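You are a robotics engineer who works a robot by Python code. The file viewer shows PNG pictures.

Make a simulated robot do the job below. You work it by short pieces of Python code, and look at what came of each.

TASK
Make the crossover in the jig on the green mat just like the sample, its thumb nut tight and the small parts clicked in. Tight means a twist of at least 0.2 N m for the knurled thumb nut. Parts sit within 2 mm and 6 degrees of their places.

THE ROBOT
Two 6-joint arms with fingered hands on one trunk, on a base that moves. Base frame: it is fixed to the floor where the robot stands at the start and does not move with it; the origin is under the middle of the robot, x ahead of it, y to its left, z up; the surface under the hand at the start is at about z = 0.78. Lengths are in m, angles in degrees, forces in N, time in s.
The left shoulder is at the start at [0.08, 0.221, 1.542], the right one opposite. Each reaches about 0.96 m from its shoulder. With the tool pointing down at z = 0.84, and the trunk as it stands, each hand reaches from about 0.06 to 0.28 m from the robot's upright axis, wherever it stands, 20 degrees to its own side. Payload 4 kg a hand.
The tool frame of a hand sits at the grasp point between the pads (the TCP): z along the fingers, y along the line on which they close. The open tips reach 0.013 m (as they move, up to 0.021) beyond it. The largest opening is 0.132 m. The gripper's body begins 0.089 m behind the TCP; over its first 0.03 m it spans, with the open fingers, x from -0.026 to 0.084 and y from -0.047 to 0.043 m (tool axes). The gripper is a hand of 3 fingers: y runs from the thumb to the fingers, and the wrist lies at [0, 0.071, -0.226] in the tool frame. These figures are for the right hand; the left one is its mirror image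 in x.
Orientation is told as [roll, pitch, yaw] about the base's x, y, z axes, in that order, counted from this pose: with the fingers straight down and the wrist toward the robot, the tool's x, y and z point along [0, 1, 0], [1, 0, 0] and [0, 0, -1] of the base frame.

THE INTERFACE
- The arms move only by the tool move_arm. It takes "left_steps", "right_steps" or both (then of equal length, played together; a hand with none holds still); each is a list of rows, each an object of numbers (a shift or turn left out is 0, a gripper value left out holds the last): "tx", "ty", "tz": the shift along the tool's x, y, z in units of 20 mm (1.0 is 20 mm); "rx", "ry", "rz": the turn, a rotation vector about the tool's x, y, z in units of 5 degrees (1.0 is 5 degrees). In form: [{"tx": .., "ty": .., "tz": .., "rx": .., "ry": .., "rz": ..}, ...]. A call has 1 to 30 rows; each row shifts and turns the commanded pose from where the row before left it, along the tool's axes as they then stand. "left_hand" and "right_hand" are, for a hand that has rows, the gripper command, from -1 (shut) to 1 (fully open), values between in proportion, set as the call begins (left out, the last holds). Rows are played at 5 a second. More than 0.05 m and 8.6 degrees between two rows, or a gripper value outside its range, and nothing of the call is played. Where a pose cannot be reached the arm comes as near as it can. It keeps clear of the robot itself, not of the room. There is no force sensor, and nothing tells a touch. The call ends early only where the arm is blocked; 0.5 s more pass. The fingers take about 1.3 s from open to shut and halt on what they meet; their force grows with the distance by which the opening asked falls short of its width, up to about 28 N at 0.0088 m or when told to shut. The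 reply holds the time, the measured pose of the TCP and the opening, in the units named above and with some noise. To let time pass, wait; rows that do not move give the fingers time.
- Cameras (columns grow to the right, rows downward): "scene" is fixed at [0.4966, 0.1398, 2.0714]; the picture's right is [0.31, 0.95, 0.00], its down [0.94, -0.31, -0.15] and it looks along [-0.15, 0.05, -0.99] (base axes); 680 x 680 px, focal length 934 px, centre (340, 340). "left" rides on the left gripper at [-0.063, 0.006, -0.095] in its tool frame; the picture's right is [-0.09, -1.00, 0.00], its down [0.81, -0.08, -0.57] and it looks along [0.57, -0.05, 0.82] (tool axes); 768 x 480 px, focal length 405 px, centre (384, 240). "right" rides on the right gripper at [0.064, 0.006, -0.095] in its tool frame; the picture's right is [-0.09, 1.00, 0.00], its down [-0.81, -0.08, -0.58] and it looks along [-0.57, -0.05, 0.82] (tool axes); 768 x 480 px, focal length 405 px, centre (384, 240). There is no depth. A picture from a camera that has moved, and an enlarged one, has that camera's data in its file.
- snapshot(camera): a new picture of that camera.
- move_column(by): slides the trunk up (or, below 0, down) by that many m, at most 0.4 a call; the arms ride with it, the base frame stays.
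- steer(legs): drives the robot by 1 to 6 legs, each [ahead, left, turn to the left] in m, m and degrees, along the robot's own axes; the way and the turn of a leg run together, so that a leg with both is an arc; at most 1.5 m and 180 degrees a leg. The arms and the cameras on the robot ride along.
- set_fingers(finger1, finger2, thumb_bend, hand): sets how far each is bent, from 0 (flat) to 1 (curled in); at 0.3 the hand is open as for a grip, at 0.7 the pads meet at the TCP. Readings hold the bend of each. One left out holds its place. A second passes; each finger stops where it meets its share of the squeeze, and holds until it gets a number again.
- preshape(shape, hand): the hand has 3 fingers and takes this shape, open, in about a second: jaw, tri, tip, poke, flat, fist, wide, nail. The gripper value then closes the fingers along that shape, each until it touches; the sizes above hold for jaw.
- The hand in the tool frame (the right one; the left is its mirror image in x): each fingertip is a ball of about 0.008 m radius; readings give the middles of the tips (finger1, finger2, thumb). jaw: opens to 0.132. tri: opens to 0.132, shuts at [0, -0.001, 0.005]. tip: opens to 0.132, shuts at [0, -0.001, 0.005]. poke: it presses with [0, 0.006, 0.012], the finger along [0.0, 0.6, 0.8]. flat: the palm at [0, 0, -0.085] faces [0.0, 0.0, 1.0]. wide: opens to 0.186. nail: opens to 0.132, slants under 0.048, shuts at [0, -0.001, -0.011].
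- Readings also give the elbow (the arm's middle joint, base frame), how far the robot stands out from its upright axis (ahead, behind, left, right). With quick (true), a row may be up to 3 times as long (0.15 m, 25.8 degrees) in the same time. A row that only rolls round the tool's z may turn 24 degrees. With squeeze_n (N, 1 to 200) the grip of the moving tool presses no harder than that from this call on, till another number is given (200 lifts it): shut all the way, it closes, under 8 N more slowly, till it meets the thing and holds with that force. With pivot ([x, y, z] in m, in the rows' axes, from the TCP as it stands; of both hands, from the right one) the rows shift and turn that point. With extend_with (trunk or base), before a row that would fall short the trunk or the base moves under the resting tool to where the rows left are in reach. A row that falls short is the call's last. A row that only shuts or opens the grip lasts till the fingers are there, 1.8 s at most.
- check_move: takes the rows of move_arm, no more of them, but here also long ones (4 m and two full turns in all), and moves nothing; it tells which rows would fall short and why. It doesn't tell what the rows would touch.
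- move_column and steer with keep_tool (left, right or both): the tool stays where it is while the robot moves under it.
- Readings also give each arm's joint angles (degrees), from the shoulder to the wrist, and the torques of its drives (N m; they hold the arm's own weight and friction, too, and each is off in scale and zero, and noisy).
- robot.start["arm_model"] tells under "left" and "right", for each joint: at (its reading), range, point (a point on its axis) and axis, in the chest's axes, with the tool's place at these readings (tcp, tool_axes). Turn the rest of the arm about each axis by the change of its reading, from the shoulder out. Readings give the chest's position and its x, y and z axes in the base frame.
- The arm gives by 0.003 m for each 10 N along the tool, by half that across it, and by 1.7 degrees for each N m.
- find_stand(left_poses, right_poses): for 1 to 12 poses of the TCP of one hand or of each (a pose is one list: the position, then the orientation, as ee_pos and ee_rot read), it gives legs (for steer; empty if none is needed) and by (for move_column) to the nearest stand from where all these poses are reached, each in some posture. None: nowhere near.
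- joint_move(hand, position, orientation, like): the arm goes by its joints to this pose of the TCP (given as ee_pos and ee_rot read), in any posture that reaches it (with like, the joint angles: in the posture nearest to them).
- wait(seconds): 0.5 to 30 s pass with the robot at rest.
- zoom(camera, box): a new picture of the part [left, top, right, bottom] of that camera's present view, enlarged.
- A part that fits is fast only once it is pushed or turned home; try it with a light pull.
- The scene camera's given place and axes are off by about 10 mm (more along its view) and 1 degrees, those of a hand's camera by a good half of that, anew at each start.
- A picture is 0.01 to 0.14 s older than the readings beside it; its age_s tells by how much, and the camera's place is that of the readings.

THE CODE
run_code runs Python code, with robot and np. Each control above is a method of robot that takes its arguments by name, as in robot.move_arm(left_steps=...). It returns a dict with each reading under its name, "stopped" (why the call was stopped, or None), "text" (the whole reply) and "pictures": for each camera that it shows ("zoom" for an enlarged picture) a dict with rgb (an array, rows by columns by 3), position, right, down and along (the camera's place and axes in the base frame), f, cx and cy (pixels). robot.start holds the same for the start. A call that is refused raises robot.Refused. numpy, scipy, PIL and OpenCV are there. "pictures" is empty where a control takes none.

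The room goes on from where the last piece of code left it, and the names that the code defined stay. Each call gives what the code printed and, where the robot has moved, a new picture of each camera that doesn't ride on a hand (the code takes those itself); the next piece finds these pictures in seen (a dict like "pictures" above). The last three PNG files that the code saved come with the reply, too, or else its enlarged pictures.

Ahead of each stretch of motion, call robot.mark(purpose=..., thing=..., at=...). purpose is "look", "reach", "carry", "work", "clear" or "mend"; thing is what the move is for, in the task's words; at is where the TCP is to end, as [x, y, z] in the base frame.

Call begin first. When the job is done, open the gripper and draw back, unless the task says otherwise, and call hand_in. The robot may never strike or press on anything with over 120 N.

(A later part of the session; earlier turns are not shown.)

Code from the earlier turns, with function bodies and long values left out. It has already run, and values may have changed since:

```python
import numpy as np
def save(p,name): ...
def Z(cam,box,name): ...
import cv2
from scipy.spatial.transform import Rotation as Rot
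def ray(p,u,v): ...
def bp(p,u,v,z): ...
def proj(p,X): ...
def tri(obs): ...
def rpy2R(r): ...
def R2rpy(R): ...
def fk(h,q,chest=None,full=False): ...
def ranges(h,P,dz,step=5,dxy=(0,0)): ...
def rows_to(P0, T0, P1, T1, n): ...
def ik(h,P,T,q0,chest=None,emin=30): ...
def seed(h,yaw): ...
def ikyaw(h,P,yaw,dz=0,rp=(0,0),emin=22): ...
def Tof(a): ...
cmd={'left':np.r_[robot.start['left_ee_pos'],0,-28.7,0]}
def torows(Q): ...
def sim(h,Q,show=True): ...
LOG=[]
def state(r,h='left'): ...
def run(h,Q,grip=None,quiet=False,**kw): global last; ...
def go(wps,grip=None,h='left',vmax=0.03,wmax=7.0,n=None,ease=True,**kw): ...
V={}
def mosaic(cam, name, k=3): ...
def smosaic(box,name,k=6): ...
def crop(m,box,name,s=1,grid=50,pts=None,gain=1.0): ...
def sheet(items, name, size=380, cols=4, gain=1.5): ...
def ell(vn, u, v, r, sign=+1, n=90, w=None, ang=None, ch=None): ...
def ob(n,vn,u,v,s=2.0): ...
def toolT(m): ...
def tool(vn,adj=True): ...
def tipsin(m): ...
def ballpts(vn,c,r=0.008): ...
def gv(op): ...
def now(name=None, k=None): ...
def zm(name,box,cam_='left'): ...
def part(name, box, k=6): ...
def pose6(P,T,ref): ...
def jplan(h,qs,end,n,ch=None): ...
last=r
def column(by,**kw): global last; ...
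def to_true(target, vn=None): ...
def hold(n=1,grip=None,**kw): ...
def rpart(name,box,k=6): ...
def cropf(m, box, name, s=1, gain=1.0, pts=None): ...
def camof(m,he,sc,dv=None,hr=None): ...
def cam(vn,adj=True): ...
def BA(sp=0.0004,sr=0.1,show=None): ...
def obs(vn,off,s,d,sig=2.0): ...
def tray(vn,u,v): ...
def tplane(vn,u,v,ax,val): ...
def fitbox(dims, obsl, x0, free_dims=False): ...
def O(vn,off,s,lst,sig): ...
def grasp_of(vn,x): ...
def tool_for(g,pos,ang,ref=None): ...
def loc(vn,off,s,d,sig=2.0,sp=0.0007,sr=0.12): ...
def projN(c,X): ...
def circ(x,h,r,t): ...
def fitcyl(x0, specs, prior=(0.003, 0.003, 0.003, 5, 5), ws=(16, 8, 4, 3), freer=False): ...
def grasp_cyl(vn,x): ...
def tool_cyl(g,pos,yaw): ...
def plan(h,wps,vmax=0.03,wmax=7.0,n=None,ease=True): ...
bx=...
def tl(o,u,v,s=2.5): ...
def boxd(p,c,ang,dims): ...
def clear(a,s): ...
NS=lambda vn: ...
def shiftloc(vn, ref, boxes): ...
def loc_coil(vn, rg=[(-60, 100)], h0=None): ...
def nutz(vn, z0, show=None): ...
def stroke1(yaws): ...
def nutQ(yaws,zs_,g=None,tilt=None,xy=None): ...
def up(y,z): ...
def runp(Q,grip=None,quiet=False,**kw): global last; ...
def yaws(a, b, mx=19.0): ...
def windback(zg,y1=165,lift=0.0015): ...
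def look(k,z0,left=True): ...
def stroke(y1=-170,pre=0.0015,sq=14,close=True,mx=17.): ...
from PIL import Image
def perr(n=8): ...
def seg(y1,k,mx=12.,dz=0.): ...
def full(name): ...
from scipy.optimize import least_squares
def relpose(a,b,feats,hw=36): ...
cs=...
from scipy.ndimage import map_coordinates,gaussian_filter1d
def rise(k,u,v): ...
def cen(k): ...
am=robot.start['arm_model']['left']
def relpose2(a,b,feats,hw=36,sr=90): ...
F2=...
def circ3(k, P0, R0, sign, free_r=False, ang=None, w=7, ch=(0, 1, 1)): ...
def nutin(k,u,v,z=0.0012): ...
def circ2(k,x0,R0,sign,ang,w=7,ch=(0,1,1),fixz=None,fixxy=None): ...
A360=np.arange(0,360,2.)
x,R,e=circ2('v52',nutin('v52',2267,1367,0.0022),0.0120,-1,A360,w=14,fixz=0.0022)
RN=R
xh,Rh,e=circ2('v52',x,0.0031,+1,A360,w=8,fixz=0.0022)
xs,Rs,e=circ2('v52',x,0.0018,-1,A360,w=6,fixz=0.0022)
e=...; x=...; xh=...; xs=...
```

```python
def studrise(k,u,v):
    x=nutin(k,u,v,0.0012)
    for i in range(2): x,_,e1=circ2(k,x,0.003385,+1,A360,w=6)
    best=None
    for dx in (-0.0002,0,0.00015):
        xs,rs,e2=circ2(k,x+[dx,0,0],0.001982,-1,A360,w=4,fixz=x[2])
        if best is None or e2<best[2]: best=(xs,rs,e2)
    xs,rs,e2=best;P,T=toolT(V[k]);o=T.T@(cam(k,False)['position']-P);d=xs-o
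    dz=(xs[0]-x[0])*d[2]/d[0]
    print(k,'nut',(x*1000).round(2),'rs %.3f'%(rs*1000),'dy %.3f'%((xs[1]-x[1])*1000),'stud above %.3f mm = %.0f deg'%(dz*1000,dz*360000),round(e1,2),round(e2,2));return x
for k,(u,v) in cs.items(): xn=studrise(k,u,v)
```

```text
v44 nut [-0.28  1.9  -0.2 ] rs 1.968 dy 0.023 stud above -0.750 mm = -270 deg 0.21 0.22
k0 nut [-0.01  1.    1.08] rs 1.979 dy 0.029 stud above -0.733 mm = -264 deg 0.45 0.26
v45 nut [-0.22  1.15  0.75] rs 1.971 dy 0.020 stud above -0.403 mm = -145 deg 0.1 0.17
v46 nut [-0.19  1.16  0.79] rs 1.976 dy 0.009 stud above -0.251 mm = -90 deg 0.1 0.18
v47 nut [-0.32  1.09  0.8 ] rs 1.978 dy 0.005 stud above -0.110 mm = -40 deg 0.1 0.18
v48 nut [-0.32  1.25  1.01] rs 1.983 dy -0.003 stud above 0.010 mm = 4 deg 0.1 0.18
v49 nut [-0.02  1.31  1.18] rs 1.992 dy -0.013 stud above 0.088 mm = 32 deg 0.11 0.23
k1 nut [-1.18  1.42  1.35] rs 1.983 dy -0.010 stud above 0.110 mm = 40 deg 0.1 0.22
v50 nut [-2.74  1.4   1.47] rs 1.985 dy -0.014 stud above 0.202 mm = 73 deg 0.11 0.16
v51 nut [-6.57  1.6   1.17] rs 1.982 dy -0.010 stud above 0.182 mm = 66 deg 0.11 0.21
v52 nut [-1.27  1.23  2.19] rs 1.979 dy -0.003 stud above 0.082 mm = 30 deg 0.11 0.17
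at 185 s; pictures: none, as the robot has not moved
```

```python
def wrench(ra,rb,Fprior=None):
    q=np.array(ra['left_joint angles']);dt=np.array(ra['left_joint torques'])-np.array(rb['left_joint torques'])
    pts=np.array(am['point'],float);ax=np.array(am['axis'],float);tcp=np.array(am['tcp'],float);Ta=np.array(am['tool_axes'],float).T;dq=np.radians(q-np.array(am['at']))
    for i in range(7):
        if i==2: continue
        Rm=Rot.from_rotvec(ax[i]/np.linalg.norm(ax[i])*dq[i]).as_matrix();o=pts[i].copy()
        pts[i+1:]=(pts[i+1:]-o)@Rm.T+o;ax[i+1:]=ax[i+1:]@Rm.T;tcp=Rm@(tcp-o)+o;Ta=Rm@Ta
    idx=[0,1,3,4,5,6];J=np.array([np.r_[Ta.T@np.cross(ax[i],tcp-pts[i]),Ta.T@ax[i]] for i in idx])
    sg=np.array([0.45,0.8,0.6,0.2,0.2,0.07]);A=list(-J/sg[:,None]);b=list(dt[idx]/sg)
    for k,s in ((3,0.08),(4,0.08)):
        e=np.zeros(6);e[k]=1/s;A.append(e);b.append(0)
    if Fprior is not None:
        for k in range(3):
            e=np.zeros(6);e[k]=1/0.7;A.append(e);b.append(Fprior[k]/0.7)
    A=np.array(A);b=np.array(b);w=np.linalg.lstsq(A,b,rcond=None)[0];sd=np.sqrt(np.diag(np.linalg.inv(A.T@A)))
    print('dt',dt.round(2),'w(tool)',w.round(2),'sd',sd.round(2),'res',(A@w-b).round(1))
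for i,(c,r) in enumerate(LOG[-14:]): print(i-14,c.round(4),r['time'],r['left_opening'],r['left_joint torques'])
ix={r['time']:r for c,r in LOG}
wrench(ix[172.6],ix[173.8]);T_=Tof([-170,0,0]);wrench(ix[172.6],ix[173.8],T_.T@(-np.array([-0.24*6.7,0.08*6.7,0.58*3.3])))
wrench(ix[182.8],ix[184.8])
Image.fromarray(V['h2']['rgb']).resize((1152,720)).save('a.png')
```

```text
-14 [   0.3224    0.2097    0.8261 -170.        0.        0.    ] 155.9 0.0227 [1.19, -1.37, -0.33, 5.11, -0.43, -0.03, -0.41]
-13 [  0.3221   0.2092   0.827  150.       0.       0.    ] 161.9 0.0396 [0.37, -0.59, -0.33, 5.54, 0.11, 0.33, -0.19]
-12 [  0.3221   0.2092   0.827  150.       0.       0.    ] 163.5 0.0184 [1.25, -0.58, -0.3, 5.68, -0.05, 0.05, -0.22]
-11 [ 0.3207  0.2099  0.8262 20.      0.      0.    ] 166.1 0.0184 [0.49, 6.28, -0.25, 4.24, -0.06, -0.24, -0.36]
-10 [  0.3211   0.2106   0.8262 -35.       0.       0.    ] 167.7 0.0184 [0.1, 4.14, -0.28, 4.05, 0.01, -0.71, -0.52]
-9 [  0.3218   0.2107   0.8262 -85.       0.       0.    ] 169.2 0.0184 [0.15, 2.09, -0.19, 4.37, -0.08, -0.42, -0.48]
-8 [   0.3223    0.2103    0.8262 -130.        0.        0.    ] 170.8 0.0183 [1.06, 1.15, -0.37, 6.07, -0.82, 0.05, -0.31]
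-7 [   0.3224    0.2097    0.8262 -170.        0.        0.    ] 172.6 0.0183 [0.64, -0.18, -0.33, 5.6, -0.46, 0.17, -0.49]
-6 [   0.3224    0.2097    0.8262 -170.        0.        0.    ] 173.8 0.0388 [0.61, -0.41, -0.2, 5.29, -0.34, 0.47, -0.2]
-5 [ 0.3209  0.2095  0.8266 50.      0.      0.    ] 177.4 0.039 [0.45, 3.83, -0.4, 4.88, 0.28, -0.55, -0.13]
-4 [ 0.3209  0.2095  0.8266 50.      0.      0.    ] 179.5 0.0194 [0.68, 6.55, -0.25, 5.79, 0.33, -0.73, -0.19]
-3 [ 0.3208  0.2103  0.8263 -5.      0.      0.    ] 181.3 0.0188 [-0.24, 7.22, -0.57, 4.87, 0.51, -0.75, -0.55]
-2 [  0.3213   0.2107   0.8263 -47.       0.       0.    ] 182.8 0.0172 [-1.63, 2.39, -0.22, 3.42, 2.17, -1.48, -1.8]
-1 [  0.3213   0.2107   0.8263 -47.       0.       0.    ] 184.8 0.0386 [0.25, 4.95, -0.43, 4.15, -0.37, -0.67, -0.15]
dt [ 0.03  0.23 -0.13  0.31 -0.12 -0.3  -0.29] w(tool) [ 1.12 -1.3   2.63  0.02  0.   -0.22] sd [0.87 1.4  2.62 0.08 0.08 0.13] res [-0.1 -1.   0.1 -0.6  0.7  0.2  0.2  0.1]
dt [ 0.03  0.23 -0.13  0.31 -0.12 -0.3  -0.29] w(tool) [ 0.89 -1.31  2.04  0.01  0.01 -0.24] sd [0.54 0.53 0.65 0.08 0.08 0.12] res [-0.3 -1.1 -0.3 -0.4  0.7  0.2  0.1  0.1  0.1  0.3  0.2]
dt [-1.88 -2.56  0.21 -0.73  2.54 -0.81 -1.65] w(tool) [11.74 -2.61  2.74  0.03  0.05 -0.66] sd [0.76 0.74 1.69 0.08 0.08 0.11] res [-2.8 -0.2 -0.4 -0.7 -0.3  0.6  0.3  0.6]
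at 185 s; pictures: a.png
```

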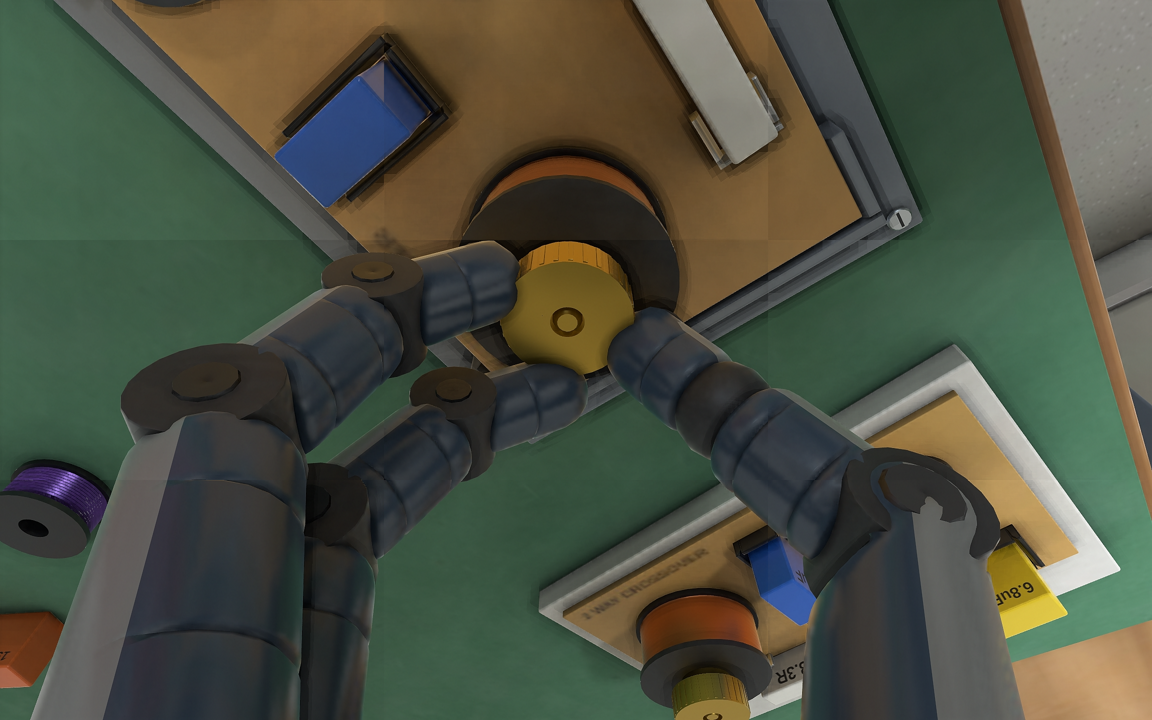

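```python
robot.mark(purpose='work',thing='thumb nut',at=[0.3216,0.2099,0.826])
c=cmd['left'].copy();c2=c.copy();c2[:3]+=Tof(c[3:])@np.array([-0.0014,0.0001,0.0009])
r0=runp([c,c2,c2],grip=-1,squeeze_n=28);perr(1)
full('h4');m=part('k2',[256,140,512,300]);crop(m,[1800,850,2800,1750],'b.png',0.8,100,gain=1.3)
u,v=cen('k2');xn=studrise('k2',u,v)
print(r0['text'])
```

```text
t 185.8 stop None pos [0.3199 0.2106 0.8293] rot [0.1, 0.3, -46.6] err mm [-0.4  0.9  3.9] deg [0.29 0.13 0.4 ]
  open 0.024 tips [[-0.0122, 0.0181, 0.0052], [0.0123, 0.0262, 0.0049], [0.0006, -0.0185, 0.0033]] bend [0.64, 0.59, 0.64]
  q [-12.4, -8.8, 0.0, 80.9, -22.4, -105.8, -33.8] tau [0.12, 4.5, -0.27, 3.92, -0.16, -0.74, -0.3] chest [0.0021, 0.0002, 1.5721] R [0.4166, -0.1333, 0.9913]
err [-1.416  1.991  2.837  0.341  0.065  0.329] sd [0. 0. 0. 0. 0. 0.]
h4 true [0.3189 0.2117 0.8282] err mm [-1.42  1.99  2.84] deg [0.34 0.07 0.33]
k2 true [0.3189 0.2117 0.8282] err mm [-1.42  1.99  2.84] deg [0.34 0.07 0.33]
k2 nut [0.45 2.39 1.84] rs 1.982 dy -0.009 stud above 0.174 mm = 63 deg 0.11 0.19
time: 185.8
left_ee_pos: [0.3199, 0.2106, 0.8293]
left_ee_rot: [0.1, 0.3, -46.6]
left_opening: 0.024
left_shape: jaw
left_bend: [0.64, 0.59, 0.64]
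left_fingertips: [[-0.0122, 0.0181, 0.0052], [0.0123, 0.0262, 0.0049], [0.0006, -0.0185, 0.0033]]
left_joint angles: [-12.4, -8.8, 0.0, 80.9, -22.4, -105.8, -33.8]
left_joint torques: [0.12, 4.5, -0.27, 3.92, -0.16, -0.74, -0.3]
left_elbow: [0.0626, 0.2243, 1.1981]
right_ee_pos: [0.4166, -0.1333, 0.9913]
right_ee_rot: [-9.8, 0.0, -144.8]
right_opening: 0.1321
right_shape: jaw
right_bend: [0.3, 0.3, 0.3]
right_fingertips: [[0.0118, 0.0736, 0.0041], [-0.0122, 0.0741, 0.0049], [0.0002, -0.0748, 0.0038]]
right_joint angles: [-3.1, -12.4, 0.0, 111.5, 28.8, -69.5, 148.4]
right_joint torques: [-0.42, 2.5, 0.48, 4.6, 0.21, 0.22, -0.22]
right_elbow: [0.0387, -0.2226, 1.1952]
left joints allow a turn about the tool's z of: [120.0, -210.0]
trunk travel left (down, up): [-0.825, 0.015]
robot x, y, heading: [0.0003, -0.0014, -0.0]
stands out: [0.491, 0.29, 0.307, 0.296]
chest position: [0.0021, 0.0002, 1.5721]
chest axes: [[1.0, 0.0001, -0.0011], [-0.0001, 1.0, -0.0002], [0.0011, 0.0002, 1.0]]
at 186 s; pictures: scene, b.png
```

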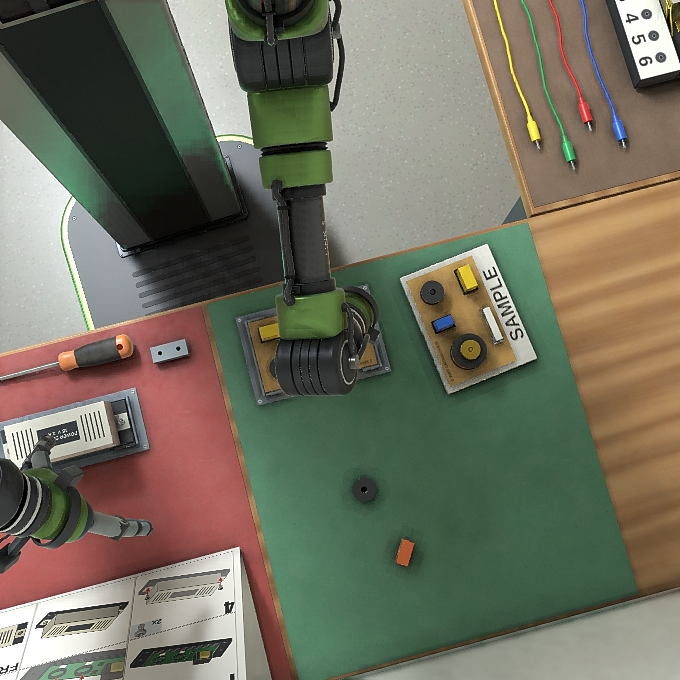

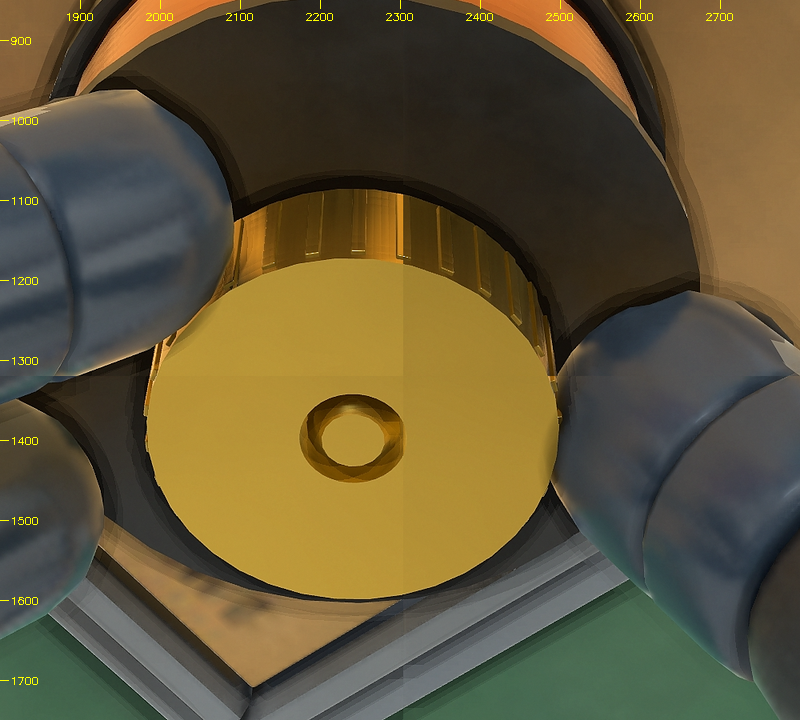

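```python
def rd(n=3):
    R=[robot.wait(seconds=0.5) for i in range(n)];r=dict(R[-1])
    for k in ('left_joint torques','left_joint angles','left_ee_pos','left_ee_rot','left_fingertips'): r[k]=np.mean([x[k] for x in R],0)
    for x in R: print(x['time'],x['left_joint torques'],x['left_ee_rot'],x['left_opening'])
    print('tips',(r['left_fingertips']*1000).round(1).tolist(),'q',r['left_joint angles'].round(2));return r
ra=rd(2);perr(1)
full('h4');m=part('k2',[256,140,512,300]);crop(m,[1800,850,2800,1750],'b.png',0.8,100,gain=1.3)
u,v=cen('k2');xn=studrise('k2',u,v)
```

```text
186.3 [0.68, 5.47, -0.1, 5.35, -0.1, 0.03, -0.31] [0.0, 0.3, -46.6] 0.0225
186.8 [0.31, 5.55, -0.49, 5.03, 0.13, -0.03, -0.27] [0.0, 0.2, -46.6] 0.0219
tips [[-12.0, 15.7, 4.3], [12.3, 19.2, 3.0], [-0.4, -15.9, 2.9]] q [ -12.4    -8.8     0.     80.8   -22.3  -105.7   -33.85]
err [-1.644  0.848  1.605  0.147  0.16   0.297] sd [0. 0. 0. 0. 0. 0.]
h4 true [0.3187 0.2105 0.827 ] err mm [-1.64  0.85  1.6 ] deg [0.15 0.16 0.3 ]
k2 true [0.3187 0.2105 0.827 ] err mm [-1.64  0.85  1.6 ] deg [0.15 0.16 0.3 ]
k2 nut [1.35 2.96 0.78] rs 1.981 dy -0.011 stud above 0.173 mm = 62 deg 0.1 0.19
at 187 s; pictures: scene, b.png
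```

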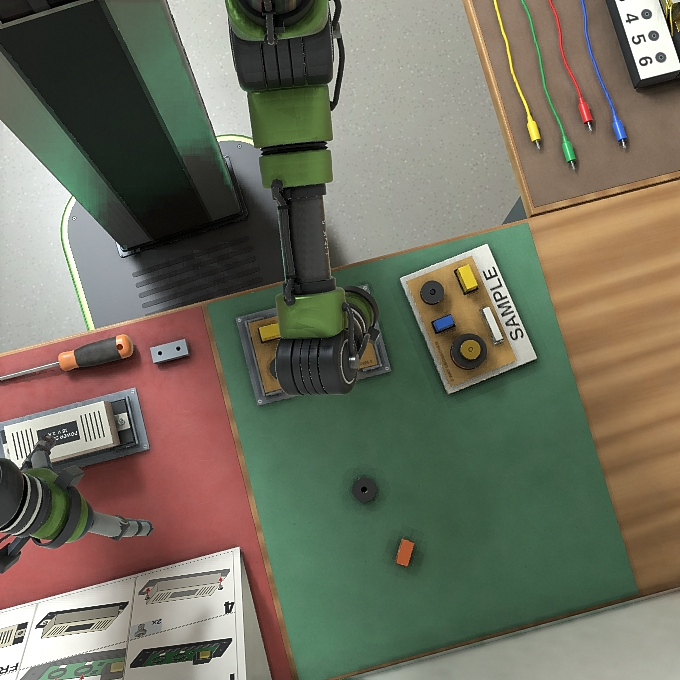

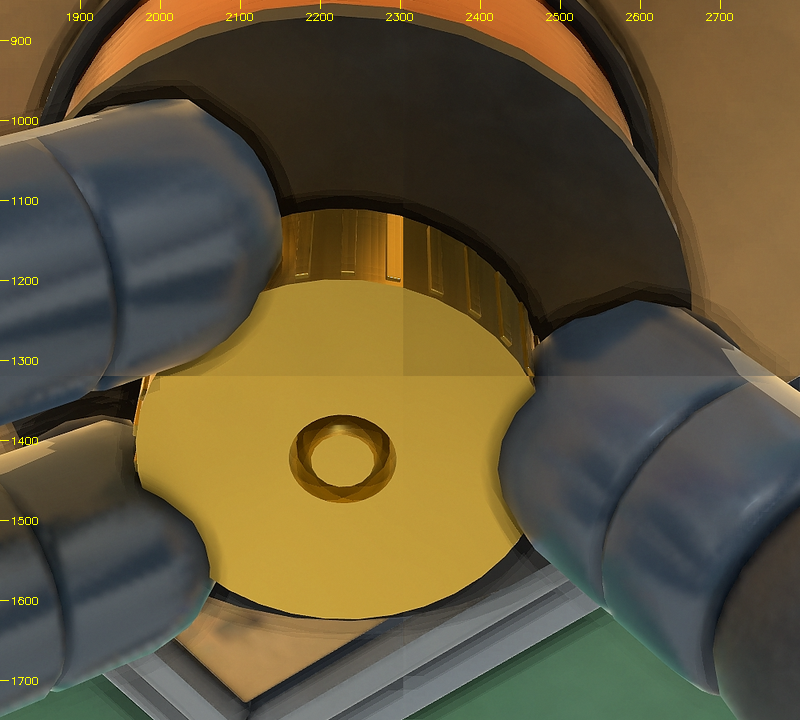

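```python
def twist(steps,pv):
    global last
    c=cmd['left'].copy();pv=np.array(pv,float);W=c[:3]+Tof(c[3:])@pv
    r=robot.move_arm(left_steps=[{'rz':float(s)/5} for s in steps],pivot=[float(x) for x in pv])
    c[3]-=sum(steps);c[:3]=W-Tof(c[3:])@pv;cmd['left']=c;last=r;LOG.append((c.copy(),{k:v for k,v in r.items() if k!='pictures'}));state(r);return r
r=twist([2,2.5,2.5,1.5,1,0.5],[0.0008,0.002,0]);perr(1)
full('h5');m=part('k3',[256,140,512,300]);crop(m,[1800,850,2800,1750],'a.png',0.8,100,gain=1.3)
u,v=cen('k3');xn=studrise('k3',u,v);print(u,v)
```

```text
t 188.3 stop None pos [0.3192 0.2096 0.8268] rot [-0.3, 0.4, -56.4] err mm [-1.3 -0.4  1.4] deg [0.17 0.47 0.6 ]
  open 0.0212 tips [[-0.0115, 0.0142, 0.0041], [0.0126, 0.0185, 0.0032], [0.0009, -0.0147, 0.0021]] bend [0.67, 0.65, 0.65]
  q [-14.1, -9.7, 0.0, 81.4, -26.4, -102.5, -41.1] tau [0.28, 7.21, -0.25, 5.29, -0.85, 0.59, 0.06] chest [0.0011, 0.0006, 1.5708] R [0.4163, -0.1337, 0.9914]
err [-0.856  1.062  0.095  0.075  0.414  0.665] sd [0. 0. 0. 0. 0. 0.]
h5 true [0.3197 0.211  0.8255] err mm [-0.86  1.06  0.09] deg [0.08 0.41 0.67]
k3 true [0.3197 0.211  0.8255] err mm [-0.86  1.06  0.09] deg [0.08 0.41 0.67]
k3 nut [2.38 3.03 0.02] rs 1.982 dy -0.008 stud above 0.172 mm = 62 deg 0.1 0.17
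2225 1449
at 188 s; pictures: scene, a.png
```

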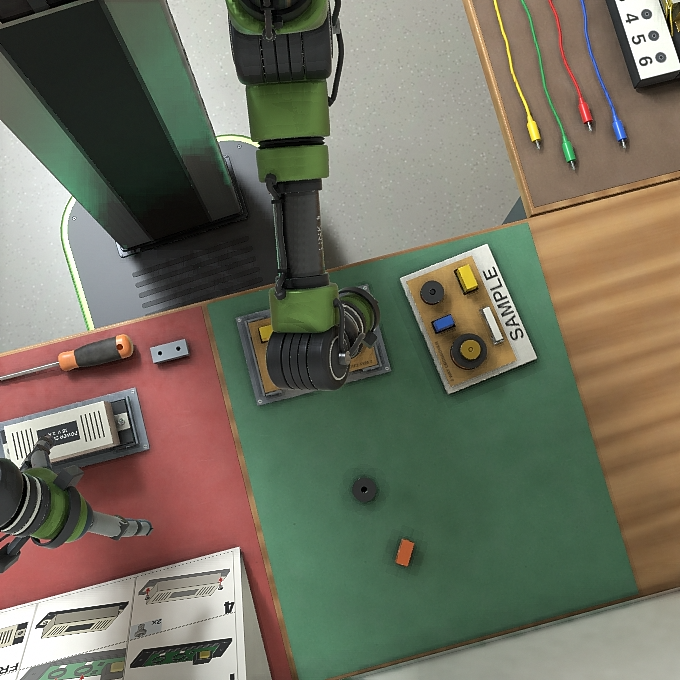

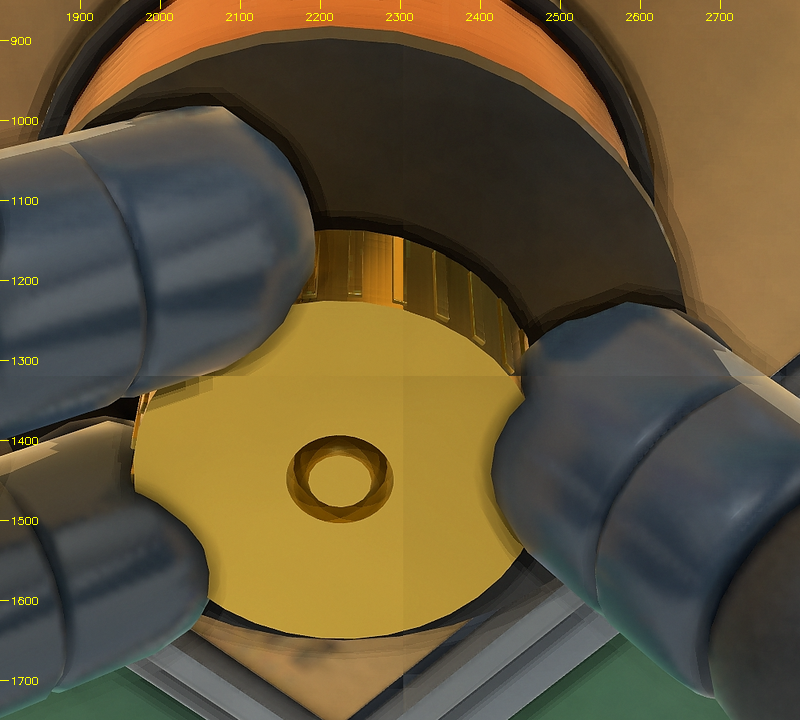

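```python
rb=rd(2);full('h6')
robot.mark(purpose='clear',thing='thumb nut',at=[float(x) for x in cmd['left'][:3]])
c=cmd['left'].copy()
r=runp([c,c],grip=gv(0.042));perr(1)
rc=rd(1);full('h7')
Image.fromarray(V['h6']['rgb']).resize((1152,720)).save('a.png');Image.fromarray(V['h7']['rgb']).resize((1152,720)).save('b.png')
rb2=dict(rb);rb2['left_joint torques']=(2*rb['left_joint torques']+np.array(LOG[-2][1]['left_joint torques']))/3
rc2=dict(rc);rc2['left_joint torques']=(rc['left_joint torques']+np.array(r['left_joint torques']))/2
wrench(rb2,rc2)
```

```text
188.8 [0.78, 6.86, -0.43, 5.52, -0.83, 0.62, 0.07] [-0.2, 0.5, -56.5] 0.0211
189.3 [0.41, 6.96, -0.22, 5.43, -0.89, 0.57, 0.09] [-0.2, 0.5, -56.5] 0.0211
tips [[-11.5, 14.2, 4.1], [12.6, 18.5, 3.2], [0.9, -14.7, 2.1]] q [ -14.15   -9.7     0.     81.4   -26.4  -102.6   -41.  ]
h6 true [0.3197 0.211  0.8255] err mm [-0.78  0.97  0.14] deg [0.13 0.4  0.57]
t 190.9 stop None pos [0.3205 0.2098 0.8265] rot [-0.1, 0.4, -56.7] err mm [-0.  -0.2  1.1] deg [0.28 0.3  0.3 ]
  open 0.0427 tips [[-0.0119, 0.0311, 0.006], [0.0127, 0.0286, 0.005], [-0.0003, -0.0307, 0.0034]] bend [0.57, 0.57, 0.57]
  q [-14.2, -9.5, 0.0, 81.2, -26.5, -102.4, -41.1] tau [0.93, 4.63, -0.36, 4.53, -0.55, -0.73, -0.21] chest [0.0014, -0.0006, 1.5714] R [0.4168, -0.1335, 0.9912]
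err [-0.993  1.37   0.025  0.264  0.414  0.429] sd [0. 0. 0. 0. 0. 0.]
191.5 [0.49, 4.23, -0.28, 4.63, -0.48, -0.7, -0.21] [-0.1, 0.4, -56.7] 0.0421
tips [[-11.5, 29.6, 6.0], [12.7, 28.6, 5.0], [0.2, -30.4, 4.0]] q [ -14.2   -9.5    0.    81.2  -26.5 -102.4  -41.1]
h7 true [0.3194 0.2114 0.8254] err mm [-1.11  1.38  0.02] deg [0.27 0.42 0.44]
dt [-0.22  2.58  0.02  0.83 -0.34  1.31  0.28] w(tool) [-4.36 -2.5  -3.59 -0.   -0.01 -0.16] sd [0.76 0.76 1.71 0.08 0.08 0.11] res [ 0.4  0.1 -0.   0.1  0.  -0.1 -0.  -0.1]
at 191 s; pictures: scene, a.png, b.png
```

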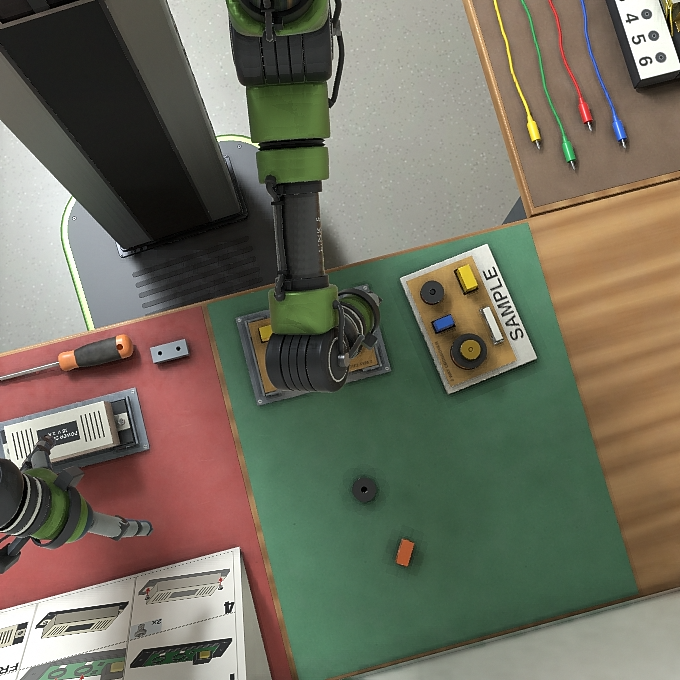

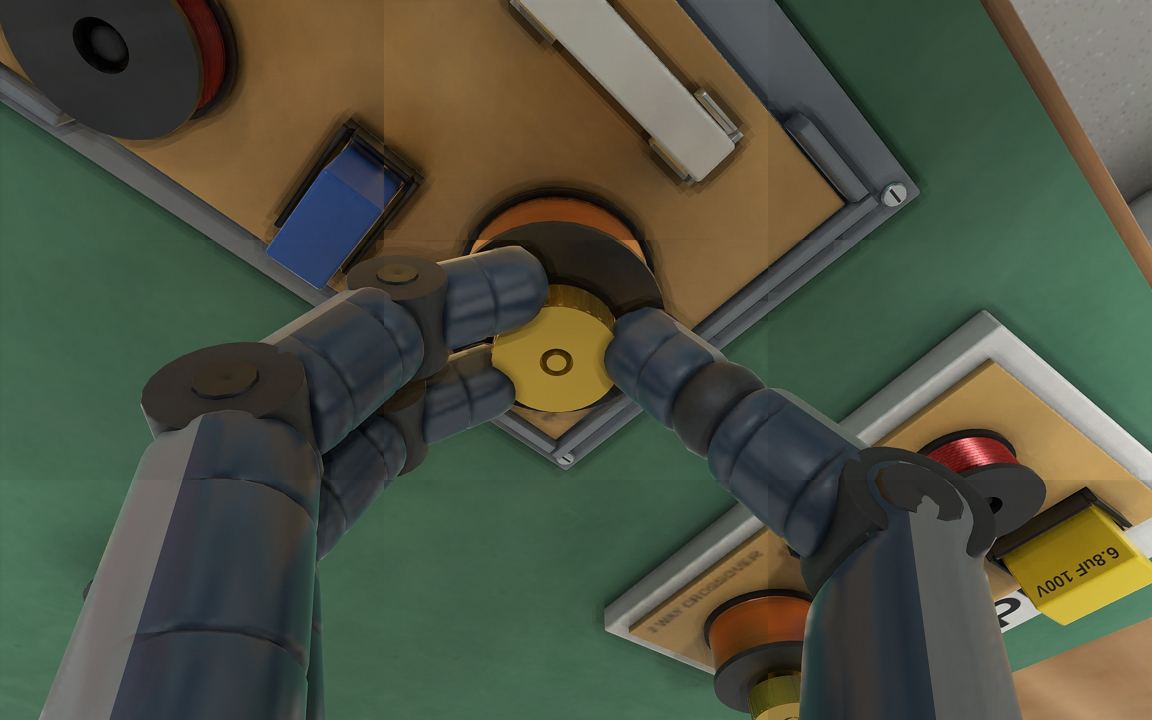

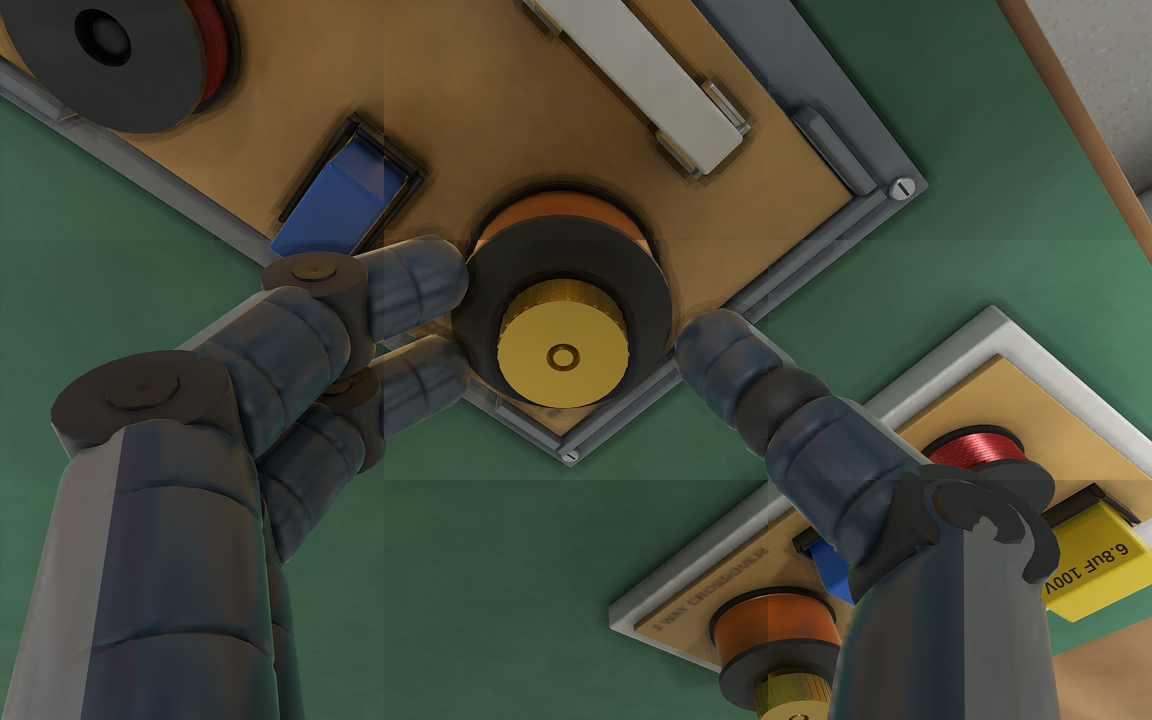

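```python
F3=[(894,195,0.785),(918,192,0.783),(565,459,0.785),(985,312,0.787),(990,360,0.791),(606,608,0.787),(630,627,0.791),(996,503,0.80),(1075,622,0.815),(1090,490,0.795),(795,118,0.792),(62,120,0.792),(1130,200,0.76),(1080,60,0.0)]
print('h5->h6');x56=relpose2('h5','h6',F3,hw=30,sr=40)
print('h6->h7');x67=relpose2('h6','h7',F3,hw=30,sr=40)
print(Tof(cmd['left'][3:]).T@x67[:3])
```

```text
h5->h6
(894, 195) 0.995 [-0.11 -2.84]
(918, 192) 0.996 [-0.12 -2.89]
(565, 459) 0.99 [ 1.35 -0.7 ]
(985, 312) 0.993 [ 0.88 -3.35]
(990, 360) 0.997 [ 0.91 -3.31]
(606, 608) 0.998 [ 2.14 -1.35]
(630, 627) 0.994 [ 2.33 -1.65]
(996, 503) 0.975 [ 0.93 -2.92]
(1075, 622) 0.999 [ 2.03 -4.01]
(1090, 490) 0.998 [ 1.84 -4.13]
(795, 118) 0.994 [-0.84 -2.13]
(62, 120) 0.993 [-1.43  3.29]
(1130, 200) 0.995 [ 0.06 -5.44]
(1080, 60) 0.986 [-0.   -5.84]
tool moved mm [ 0.02 -0.01 -0.01] deg [ 0.119 -0.017 -0.18 ] res [-0.1  0.1  0.  -0.1 -0.2  0.  -0.2  0.  -0.  -0.   0.1 -0.1 -0.   0.   0.6 -0.6  0.2 -0.1 -0.2  0.  -0.   0.1 -0.  -0.   0.5  0.8 -0.   0. ]
h6->h7
(894, 195) 0.987 [ 16.64 -13.07]
(918, 192) 0.996 [ 17.02 -13.23]
(565, 459) 0.989 [ 9.71 -5.81]
(985, 312) 0.99 [ 16.46 -10.42]
(990, 360) 0.997 [16.65 -9.66]
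(606, 608) 0.995 [ 9.24 -3.93]
(630, 627) 0.993 [ 9.75 -3.89]
(1075, 622) 0.999 [16.35 -6.15]
(1090, 490) 0.993 [16.83 -8.04]
(795, 118) 0.98 [ 15.82 -14.75]
(62, 120) 0.984 [  3.96 -10.74]
(1130, 200) 0.987 [ 19.18 -15.23]
(1080, 60) 0.976 [ 5.19 -7.55]
tool moved mm [ 1.86 -0.17 -0.32] deg [ 0.068 -0.066 -0.164] res [-0.2  0.1 -0.3  0.2 -0.1  0.   0.4 -0.2  0.1 -0.1  0.1 -0.2 -0.1 -0.2  0.3 -0.   0.1  0.2  0.3 -0.4 -0.1  0.1 -1.   2.4  0.   0. ]
[1.4687 1.1533 0.3214]
at 191 s; pictures: none, as the robot has not moved
```

```python
def circR(t):
    t=np.array(t)[:,:2]*1000;a,b,c_=[np.linalg.norm(t[i]-t[(i+1)%3]) for i in range(3)];u,v=t[1]-t[0],t[2]-t[0];return a*b*c_/(2*abs(u[0]*v[1]-u[1]*v[0]))
for c,r in LOG:
    if 'left_fingertips' in r and r['left_opening']<0.06:
        print(r['time'],r.get('left_shape'),c[:4].round(4),'op',r['left_opening'],'dz %.1f'%((r['left_ee_pos'][2]-c[2])*1000),'R %.2f'%circR(r['left_fingertips']),(np.array(r['left_fingertips'])*1000).round(1)[:,1:].ravel(),r['left_bend'],[r['left_joint torques'][i] for i in (1,3)])
```

```text
5.  -24.3   3.3] [0.6, 0.6, 0.6] [12.02, 4.46]
53.5 jaw [ 0.4582  0.1958  0.802  33.3252] op 0.0131 dz 0.8 R 16.46 [ 14.    5.4  14.1   4.5 -13.4   2.9] [0.66, 0.66, 0.66] [12.66, 4.34]
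56.5 jaw [ 0.2778  0.1186  0.823  -3.75  ] op 0.013 dz -0.1 R 16.46 [ 14.    5.4  14.1   4.5 -13.4   2.9] [0.67, 0.67, 0.66] [4.24, 4.36]
58.2 jaw [ 0.2766  0.1186  0.8068 -3.897 ] op 0.0133 dz 5.6 R 15.82 [ 13.1   5.   12.7   5.2 -13.4   2.9] [0.67, 0.67, 0.66] [2.42, 1.25]
58.9 jaw [ 0.2766  0.1186  0.8148 -3.897 ] op 0.013 dz 0.6 R 16.02 [ 13.1   5.   12.7   5.2 -13.9   3.1] [0.67, 0.67, 0.66] [2.85, 5.19]
59.6 jaw [ 0.2766  0.1186  0.8112 -3.897 ] op 0.013 dz 3.1 R 16.02 [ 13.1   5.   12.7   5.2 -13.9   3.1] [0.67, 0.67, 0.66] [3.03, 3.59]
60.9 jaw [ 0.2766  0.1186  0.8112 -3.897 ] op 0.0242 dz 2.5 R 22.01 [ 20.1   5.1  19.1   5.  -21.1   3.8] [0.63, 0.63, 0.62] [3.44, 4.38]
63.8 jaw [ 0.4577  0.0716  0.826  50.    ] op 0.0448 dz -1.0 R 32.09 [ 31.2   5.   30.6   4.6 -31.1   4.2] [0.56, 0.56, 0.56] [12.31, 4.69]
65.2 jaw [ 0.4576  0.0711  0.7954 49.8071] op 0.0448 dz 0.1 R 32.09 [ 31.2   5.   30.6   4.6 -31.1   4.2] [0.56, 0.56, 0.56] [13.1, 4.05]
66.7 jaw [ 0.4576  0.0711  0.7954 49.8071] op 0.0237 dz 0.0 R 21.75 [ 21.9   5.2  19.5   5.3 -19.2   4.3] [0.62, 0.63, 0.63] [13.41, 4.39]
70.7 jaw [  0.3296   0.1183   0.8287 -51.    ] op 0.0238 dz 0.1 R 21.36 [ 21.    4.4  18.    4.6 -19.2   4.3] [0.62, 0.63, 0.63] [5.68, 4.64]
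72.1 jaw [  0.3288   0.1168   0.8126 -51.0537] op 0.0244 dz 2.9 R 21.36 [ 21.    4.4  18.    4.6 -19.2   4.3] [0.62, 0.63, 0.63] [6.18, 4.85]
73.2 jaw [  0.3288   0.1168   0.8011 -51.0537] op 0.0252 dz 5.4 R 21.24 [ 21.    4.4  18.    4.6 -19.    3. ] [0.62, 0.63, 0.63] [4.33, 1.58]
74.1 jaw [  0.3288   0.1168   0.8088 -51.0537] op 0.0251 dz 0.9 R 21.24 [ 21.    4.4  18.    4.6 -19.    3. ] [0.62, 0.63, 0.63] [6.31, 5.0]
74.9 jaw [  0.3288   0.1168   0.8052 -51.0537] op 0.0251 dz 1.1 R 21.37 [ 21.    4.4  18.6   4.7 -19.    3. ] [0.63, 0.64, 0.63] [7.08, 4.33]
76.1 jaw [  0.3288   0.1168   0.8052 -51.0537] op 0.0366 dz 1.1 R 26.55 [ 25.8   4.7  25.    4.  -24.6   3.3] [0.59, 0.6, 0.59] [5.78, 3.74]
77.3 jaw [  0.3415   0.1215   0.8494 -41.5054] op 0.0366 dz 1.0 R 27.78 [ 25.8   4.7  26.1   3.9 -26.8   4.1] [0.59, 0.59, 0.59] [5.6, 4.95]
86.3 jaw [  0.55     0.2758   0.8013 137.9682] op 0.04 dz 0.3 R 28.86 [ 28.6   5.3  27.8   5.1 -26.8   3.3] [0.58, 0.58, 0.58] [14.06, 5.53]
90.1 jaw [  0.3229   0.2084   0.857  138.    ] op 0.04 dz 1.2 R 28.86 [ 28.6   5.3  27.8   5.1 -26.8   3.3] [0.58, 0.58, 0.58] [1.38, 5.9]
91.8 jaw [  0.3234   0.2079   0.825  138.    ] op 0.04 dz 1.5 R 28.86 [ 28.6   5.3  27.8   5.1 -26.8   3.3] [0.58, 0.58, 0.58] [1.52, 5.53]
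92.9 jaw [  0.3234   0.2079   0.808  138.    ] op 0.0403 dz 4.9 R 28.86 [ 28.6   5.3  27.8   5.1 -26.8   3.3] [0.58, 0.58, 0.58] [0.34, 2.76]
94.0 jaw [  0.3234   0.2079   0.8115 138.    ] op 0.0554 dz 0.7 R 36.98 [ 35.6   4.4  35.7   4.9 -36.3   3.1] [0.53, 0.54, 0.53] [0.52, 5.07]
95.2 jaw [  0.3465   0.1968   0.8595 138.9047] op 0.0549 dz 0.7 R 37.71 [ 35.6   4.4  35.7   4.9 -37.8   3.4] [0.53, 0.54, 0.54] [1.34, 5.11]
97.8 jaw [  0.5415   0.0841   0.822  142.    ] op 0.0403 dz 0.8 R 29.06 [ 27.    5.3  26.8   5.2 -28.6   3.9] [0.58, 0.58, 0.58] [13.41, 4.91]
99.2 jaw [  0.5416   0.0833   0.7941 141.8911] op 0.0403 dz 1.3 R 29.06 [ 27.    5.3  26.8   5.2 -28.6   3.9] [0.58, 0.58, 0.58] [14.08, 4.37]
101.0 jaw [  0.5416   0.0833   0.7941 141.8911] op 0.0198 dz 0.0 R 18.75 [ 15.2   3.3  15.6   4.7 -17.7   2.5] [0.66, 0.66, 0.64] [13.08, 3.86]
104.4 jaw [  0.3224   0.2088   0.8458 160.    ] op 0.0192 dz 0.8 R 18.92 [ 16.1   5.1  15.6   4.7 -17.7   2.5] [0.66, 0.66, 0.64] [-0.43, 5.3]
105.6 jaw [  0.3239   0.2092   0.837  160.1213] op 0.0192 dz 0.2 R 18.46 [ 14.6   5.   15.6   4.7 -17.7   2.5] [0.66, 0.66, 0.64] [0.97, 5.3]
110.1 jaw [ 0.3205  0.2107  0.835  -4.    ] op 0.019 dz 2.6 R 18.25 [ 15.    3.6  14.    4.5 -17.7   2.5] [0.66, 0.66, 0.64] [4.91, 4.93]
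111.3 jaw [  0.3207   0.211    0.8315 -19.    ] op 0.019 dz 0.3 R 18.25 [ 15.    3.6  14.    4.5 -17.7   2.5] [0.66, 0.66, 0.64] [3.98, 3.83]
115.7 jaw [   0.323     0.2096    0.8293 -172.    ] op 0.019 dz 2.4 R 18.25 [ 15.    3.6  14.    4.5 -17.7   2.5] [0.66, 0.67, 0.64] [0.04, 5.5]
121.7 jaw [  0.3223   0.2094   0.8302 165.    ] op 0.0407 dz 1.7 R 29.72 [ 26.9   4.7  27.7   4.5 -29.6   4.2] [0.58, 0.58, 0.58] [0.07, 5.19]
122.3 jaw [  0.3223   0.2094   0.829  165.    ] op 0.0407 dz 1.8 R 29.72 [ 26.9   4.7  27.7   4.5 -29.6   4.2] [0.58, 0.58, 0.58] [-1.0, 4.94]
124.1 jaw [  0.3223   0.2094   0.829  165.    ] op 0.0212 dz 1.4 R 19.32 [ 15.5   3.5  15.6   4.4 -18.7   2.7] [0.66, 0.66, 0.63] [-0.42, 5.7]
129.6 jaw [   0.3224    0.2097    0.8275 -170.    ] op 0.0203 dz 2.1 R 18.60 [ 14.4   4.4  14.6   4.5 -18.4   3. ] [0.66, 0.66, 0.63] [-1.07, 5.62]
135.6 jaw [  0.3223   0.2094   0.8281 165.    ] op 0.0399 dz 1.7 R 30.12 [ 28.1   6.   27.8   5.8 -29.6   3.6] [0.58, 0.58, 0.58] [-0.8, 5.38]
137.6 jaw [  0.3223   0.2094   0.8281 165.    ] op 0.0177 dz 1.2 R 19.16 [ 15.2   4.8  15.    4.3 -18.8   3.4] [0.65, 0.66, 0.64] [-0.04, 5.53]
142.9 jaw [   0.3224    0.2097    0.8266 -170.    ] op 0.0162 dz 1.5 R 18.60 [ 15.2   4.8  15.    4.3 -17.5   3.6] [0.66, 0.66, 0.64] [-1.84, 4.65]
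149.0 jaw [  0.3223   0.2094   0.8276 165.    ] op 0.0407 dz 1.1 R 29.72 [ 28.6   4.6  28.1   4.6 -28.8   3.2] [0.58, 0.58, 0.58] [0.23, 4.79]
150.4 jaw [  0.3223   0.2094   0.8276 165.    ] op 0.023 dz 1.3 R 19.30 [ 16.    3.8  17.    3.6 -17.9   2.7] [0.66, 0.65, 0.63] [-1.07, 4.62]
155.9 jaw [   0.3224    0.2097    0.8261 -170.    ] op 0.0227 dz 2.6 R 18.39 [ 16.    3.8  15.6   4.2 -16.9   2.9] [0.66, 0.66, 0.64] [-1.37, 5.11]
161.9 jaw [  0.3221   0.2092   0.827  150.    ] op 0.0396 dz 2.2 R 29.86 [ 28.1   5.7  27.    5.1 -29.5   3.9] [0.58, 0.58, 0.58] [-0.59, 5.54]
163.5 jaw [  0.3221   0.2092   0.827  150.    ] op 0.0184 dz 1.2 R 18.53 [ 15.    5.2  15.3   4.9 -17.5   2.5] [0.66, 0.66, 0.64] [-0.58, 5.68]
166.1 jaw [ 0.3207  0.2099  0.8262 20.    ] op 0.0184 dz 1.7 R 18.20 [ 15.    5.2  14.2   5.  -17.5   2.5] [0.66, 0.66, 0.64] [6.28, 4.24]
167.7 jaw [  0.3211   0.2106   0.8262 -35.    ] op 0.0184 dz 1.3 R 18.20 [ 15.    5.2  14.2   5.  -17.5   2.5] [0.66, 0.66, 0.64] [4.14, 4.05]
169.2 jaw [  0.3218   0.2107   0.8262 -85.    ] op 0.0184 dz 1.1 R 18.20 [ 15.    5.2  14.2   5.  -17.5   2.5] [0.66, 0.66, 0.64] [2.09, 4.37]
170.8 jaw [   0.3223    0.2103    0.8262 -130.    ] op 0.0183 dz 0.9 R 18.20 [ 15.    5.2  14.2   5.  -17.5   2.5] [0.66, 0.66, 0.64] [1.15, 6.07]
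172.6 jaw [   0.3224    0.2097    0.8262 -170.    ] op 0.0183 dz 1.2 R 18.20 [ 15.    5.2  14.2   5.  -17.5   2.5] [0.66, 0.66, 0.64] [-0.18, 5.6]
173.8 jaw [   0.3224    0.2097    0.8262 -170.    ] op 0.0388 dz 2.1 R 29.05 [ 26.8   5.2  27.1   4.7 -28.5   3.9] [0.59, 0.58, 0.58] [-0.41, 5.29]
177.4 jaw [ 0.3209  0.2095  0.8266 50.    ] op 0.039 dz 1.6 R 29.05 [ 26.8   5.2  27.1   4.7 -28.5   3.9] [0.59, 0.58, 0.58] [3.83, 4.88]
179.5 jaw [ 0.3209  0.2095  0.8266 50.    ] op 0.0194 dz 1.1 R 18.49 [ 16.4   4.9  14.    4.8 -17.2   2.8] [0.66, 0.67, 0.64] [6.55, 5.79]
181.3 jaw [ 0.3208  0.2103  0.8263 -5.    ] op 0.0188 dz 2.3 R 18.48 [ 16.9   4.6  13.1   4.  -17.2   2.8] [0.65, 0.68, 0.64] [7.22, 4.87]
182.8 jaw [  0.3213   0.2107   0.8263 -47.    ] op 0.0172 dz 2.5 R 18.64 [ 19.7   5.1   3.6   2.1 -15.8   2.1] [0.64, 0.73, 0.64] [2.39, 3.42]
184.8 jaw [  0.3213   0.2107   0.8263 -47.    ] op 0.0386 dz 2.9 R 28.61 [ 27.5   4.9  26.6   4.6 -27.3   3.8] [0.59, 0.58, 0.58] [4.95, 4.15]
185.8 jaw [  0.3203   0.2097   0.8254 -47.    ] op 0.024 dz 3.9 R 23.11 [ 18.1   5.2  26.2   4.9 -18.5   3.3] [0.64, 0.59, 0.64] [4.5, 3.92]
188.3 jaw [  0.3205   0.21     0.8254 -57.    ] op 0.0212 dz 1.4 R 18.07 [ 14.2   4.1  18.5   3.2 -14.7   2.1] [0.67, 0.65, 0.65] [7.21, 5.29]
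190.9 jaw [  0.3205   0.21     0.8254 -57.    ] op 0.0427 dz 1.1 R 31.65 [ 31.1   6.   28.6   5.  -30.7   3.4] [0.57, 0.57, 0.57] [4.63, 4.53]
at 191 s; pictures: none, as the robot has not moved
```

```python
robot.mark(purpose='work',thing='thumb nut',at=[0.3216,0.2099,0.827])
c=cmd['left'].copy();c2=c.copy();c2[:3]+=Tof(c[3:])@np.array([0.0012,0.0007,-0.0017])
r0=runp([c,c2,c2,c2,c2,c2,c2],grip=-1,squeeze_n=200);perr(1)
m=part('k4',[256,140,512,300]);crop(m,[1800,850,2800,1750],'b.png',0.8,100,gain=1.3)
u,v=cen('k4');xn=studrise('k4',u,v)
rpart('r53',[bx[0],bx[1],bx[0]+128,bx[1]+160]);crop(V['r53'],[bx[0]*6,bx[1]*6,bx[0]*6+768,bx[1]*6+600],'c.png',1.3,100,gain=1.4)
```

```text
t 193.1 stop None pos [0.3229 0.2111 0.8273] rot [-0.1, -0.4, -56.7] err mm [1.  1.  0.2] deg [-0.39 -0.14  0.3 ]
  open 0.0281 tips [[-0.0125, 0.0236, 0.0052], [0.0114, 0.025, 0.0043], [0.0009, -0.0187, 0.002]] bend [0.6, 0.6, 0.63]
  q [-13.6, -9.8, 0.0, 82.0, -26.3, -102.1, -41.7] tau [0.73, 3.85, -0.3, 4.38, -0.79, -0.97, -0.26] chest [0.0013, -0.0004, 1.5714] R [0.4168, -0.1334, 0.9912]
err [ 0.935  1.475  0.162 -0.436  0.044  0.574] sd [0. 0. 0. 0. 0. 0.]
k4 true [0.3228 0.2115 0.8273] err mm [0.93 1.46 0.15] deg [-0.45  0.05  0.58]
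k4 nut [0.05 0.78 1.22] rs 1.982 dy -0.010 stud above 0.174 mm = 63 deg 0.3 0.2
at 196 s; pictures: scene, b.png, c.png
```

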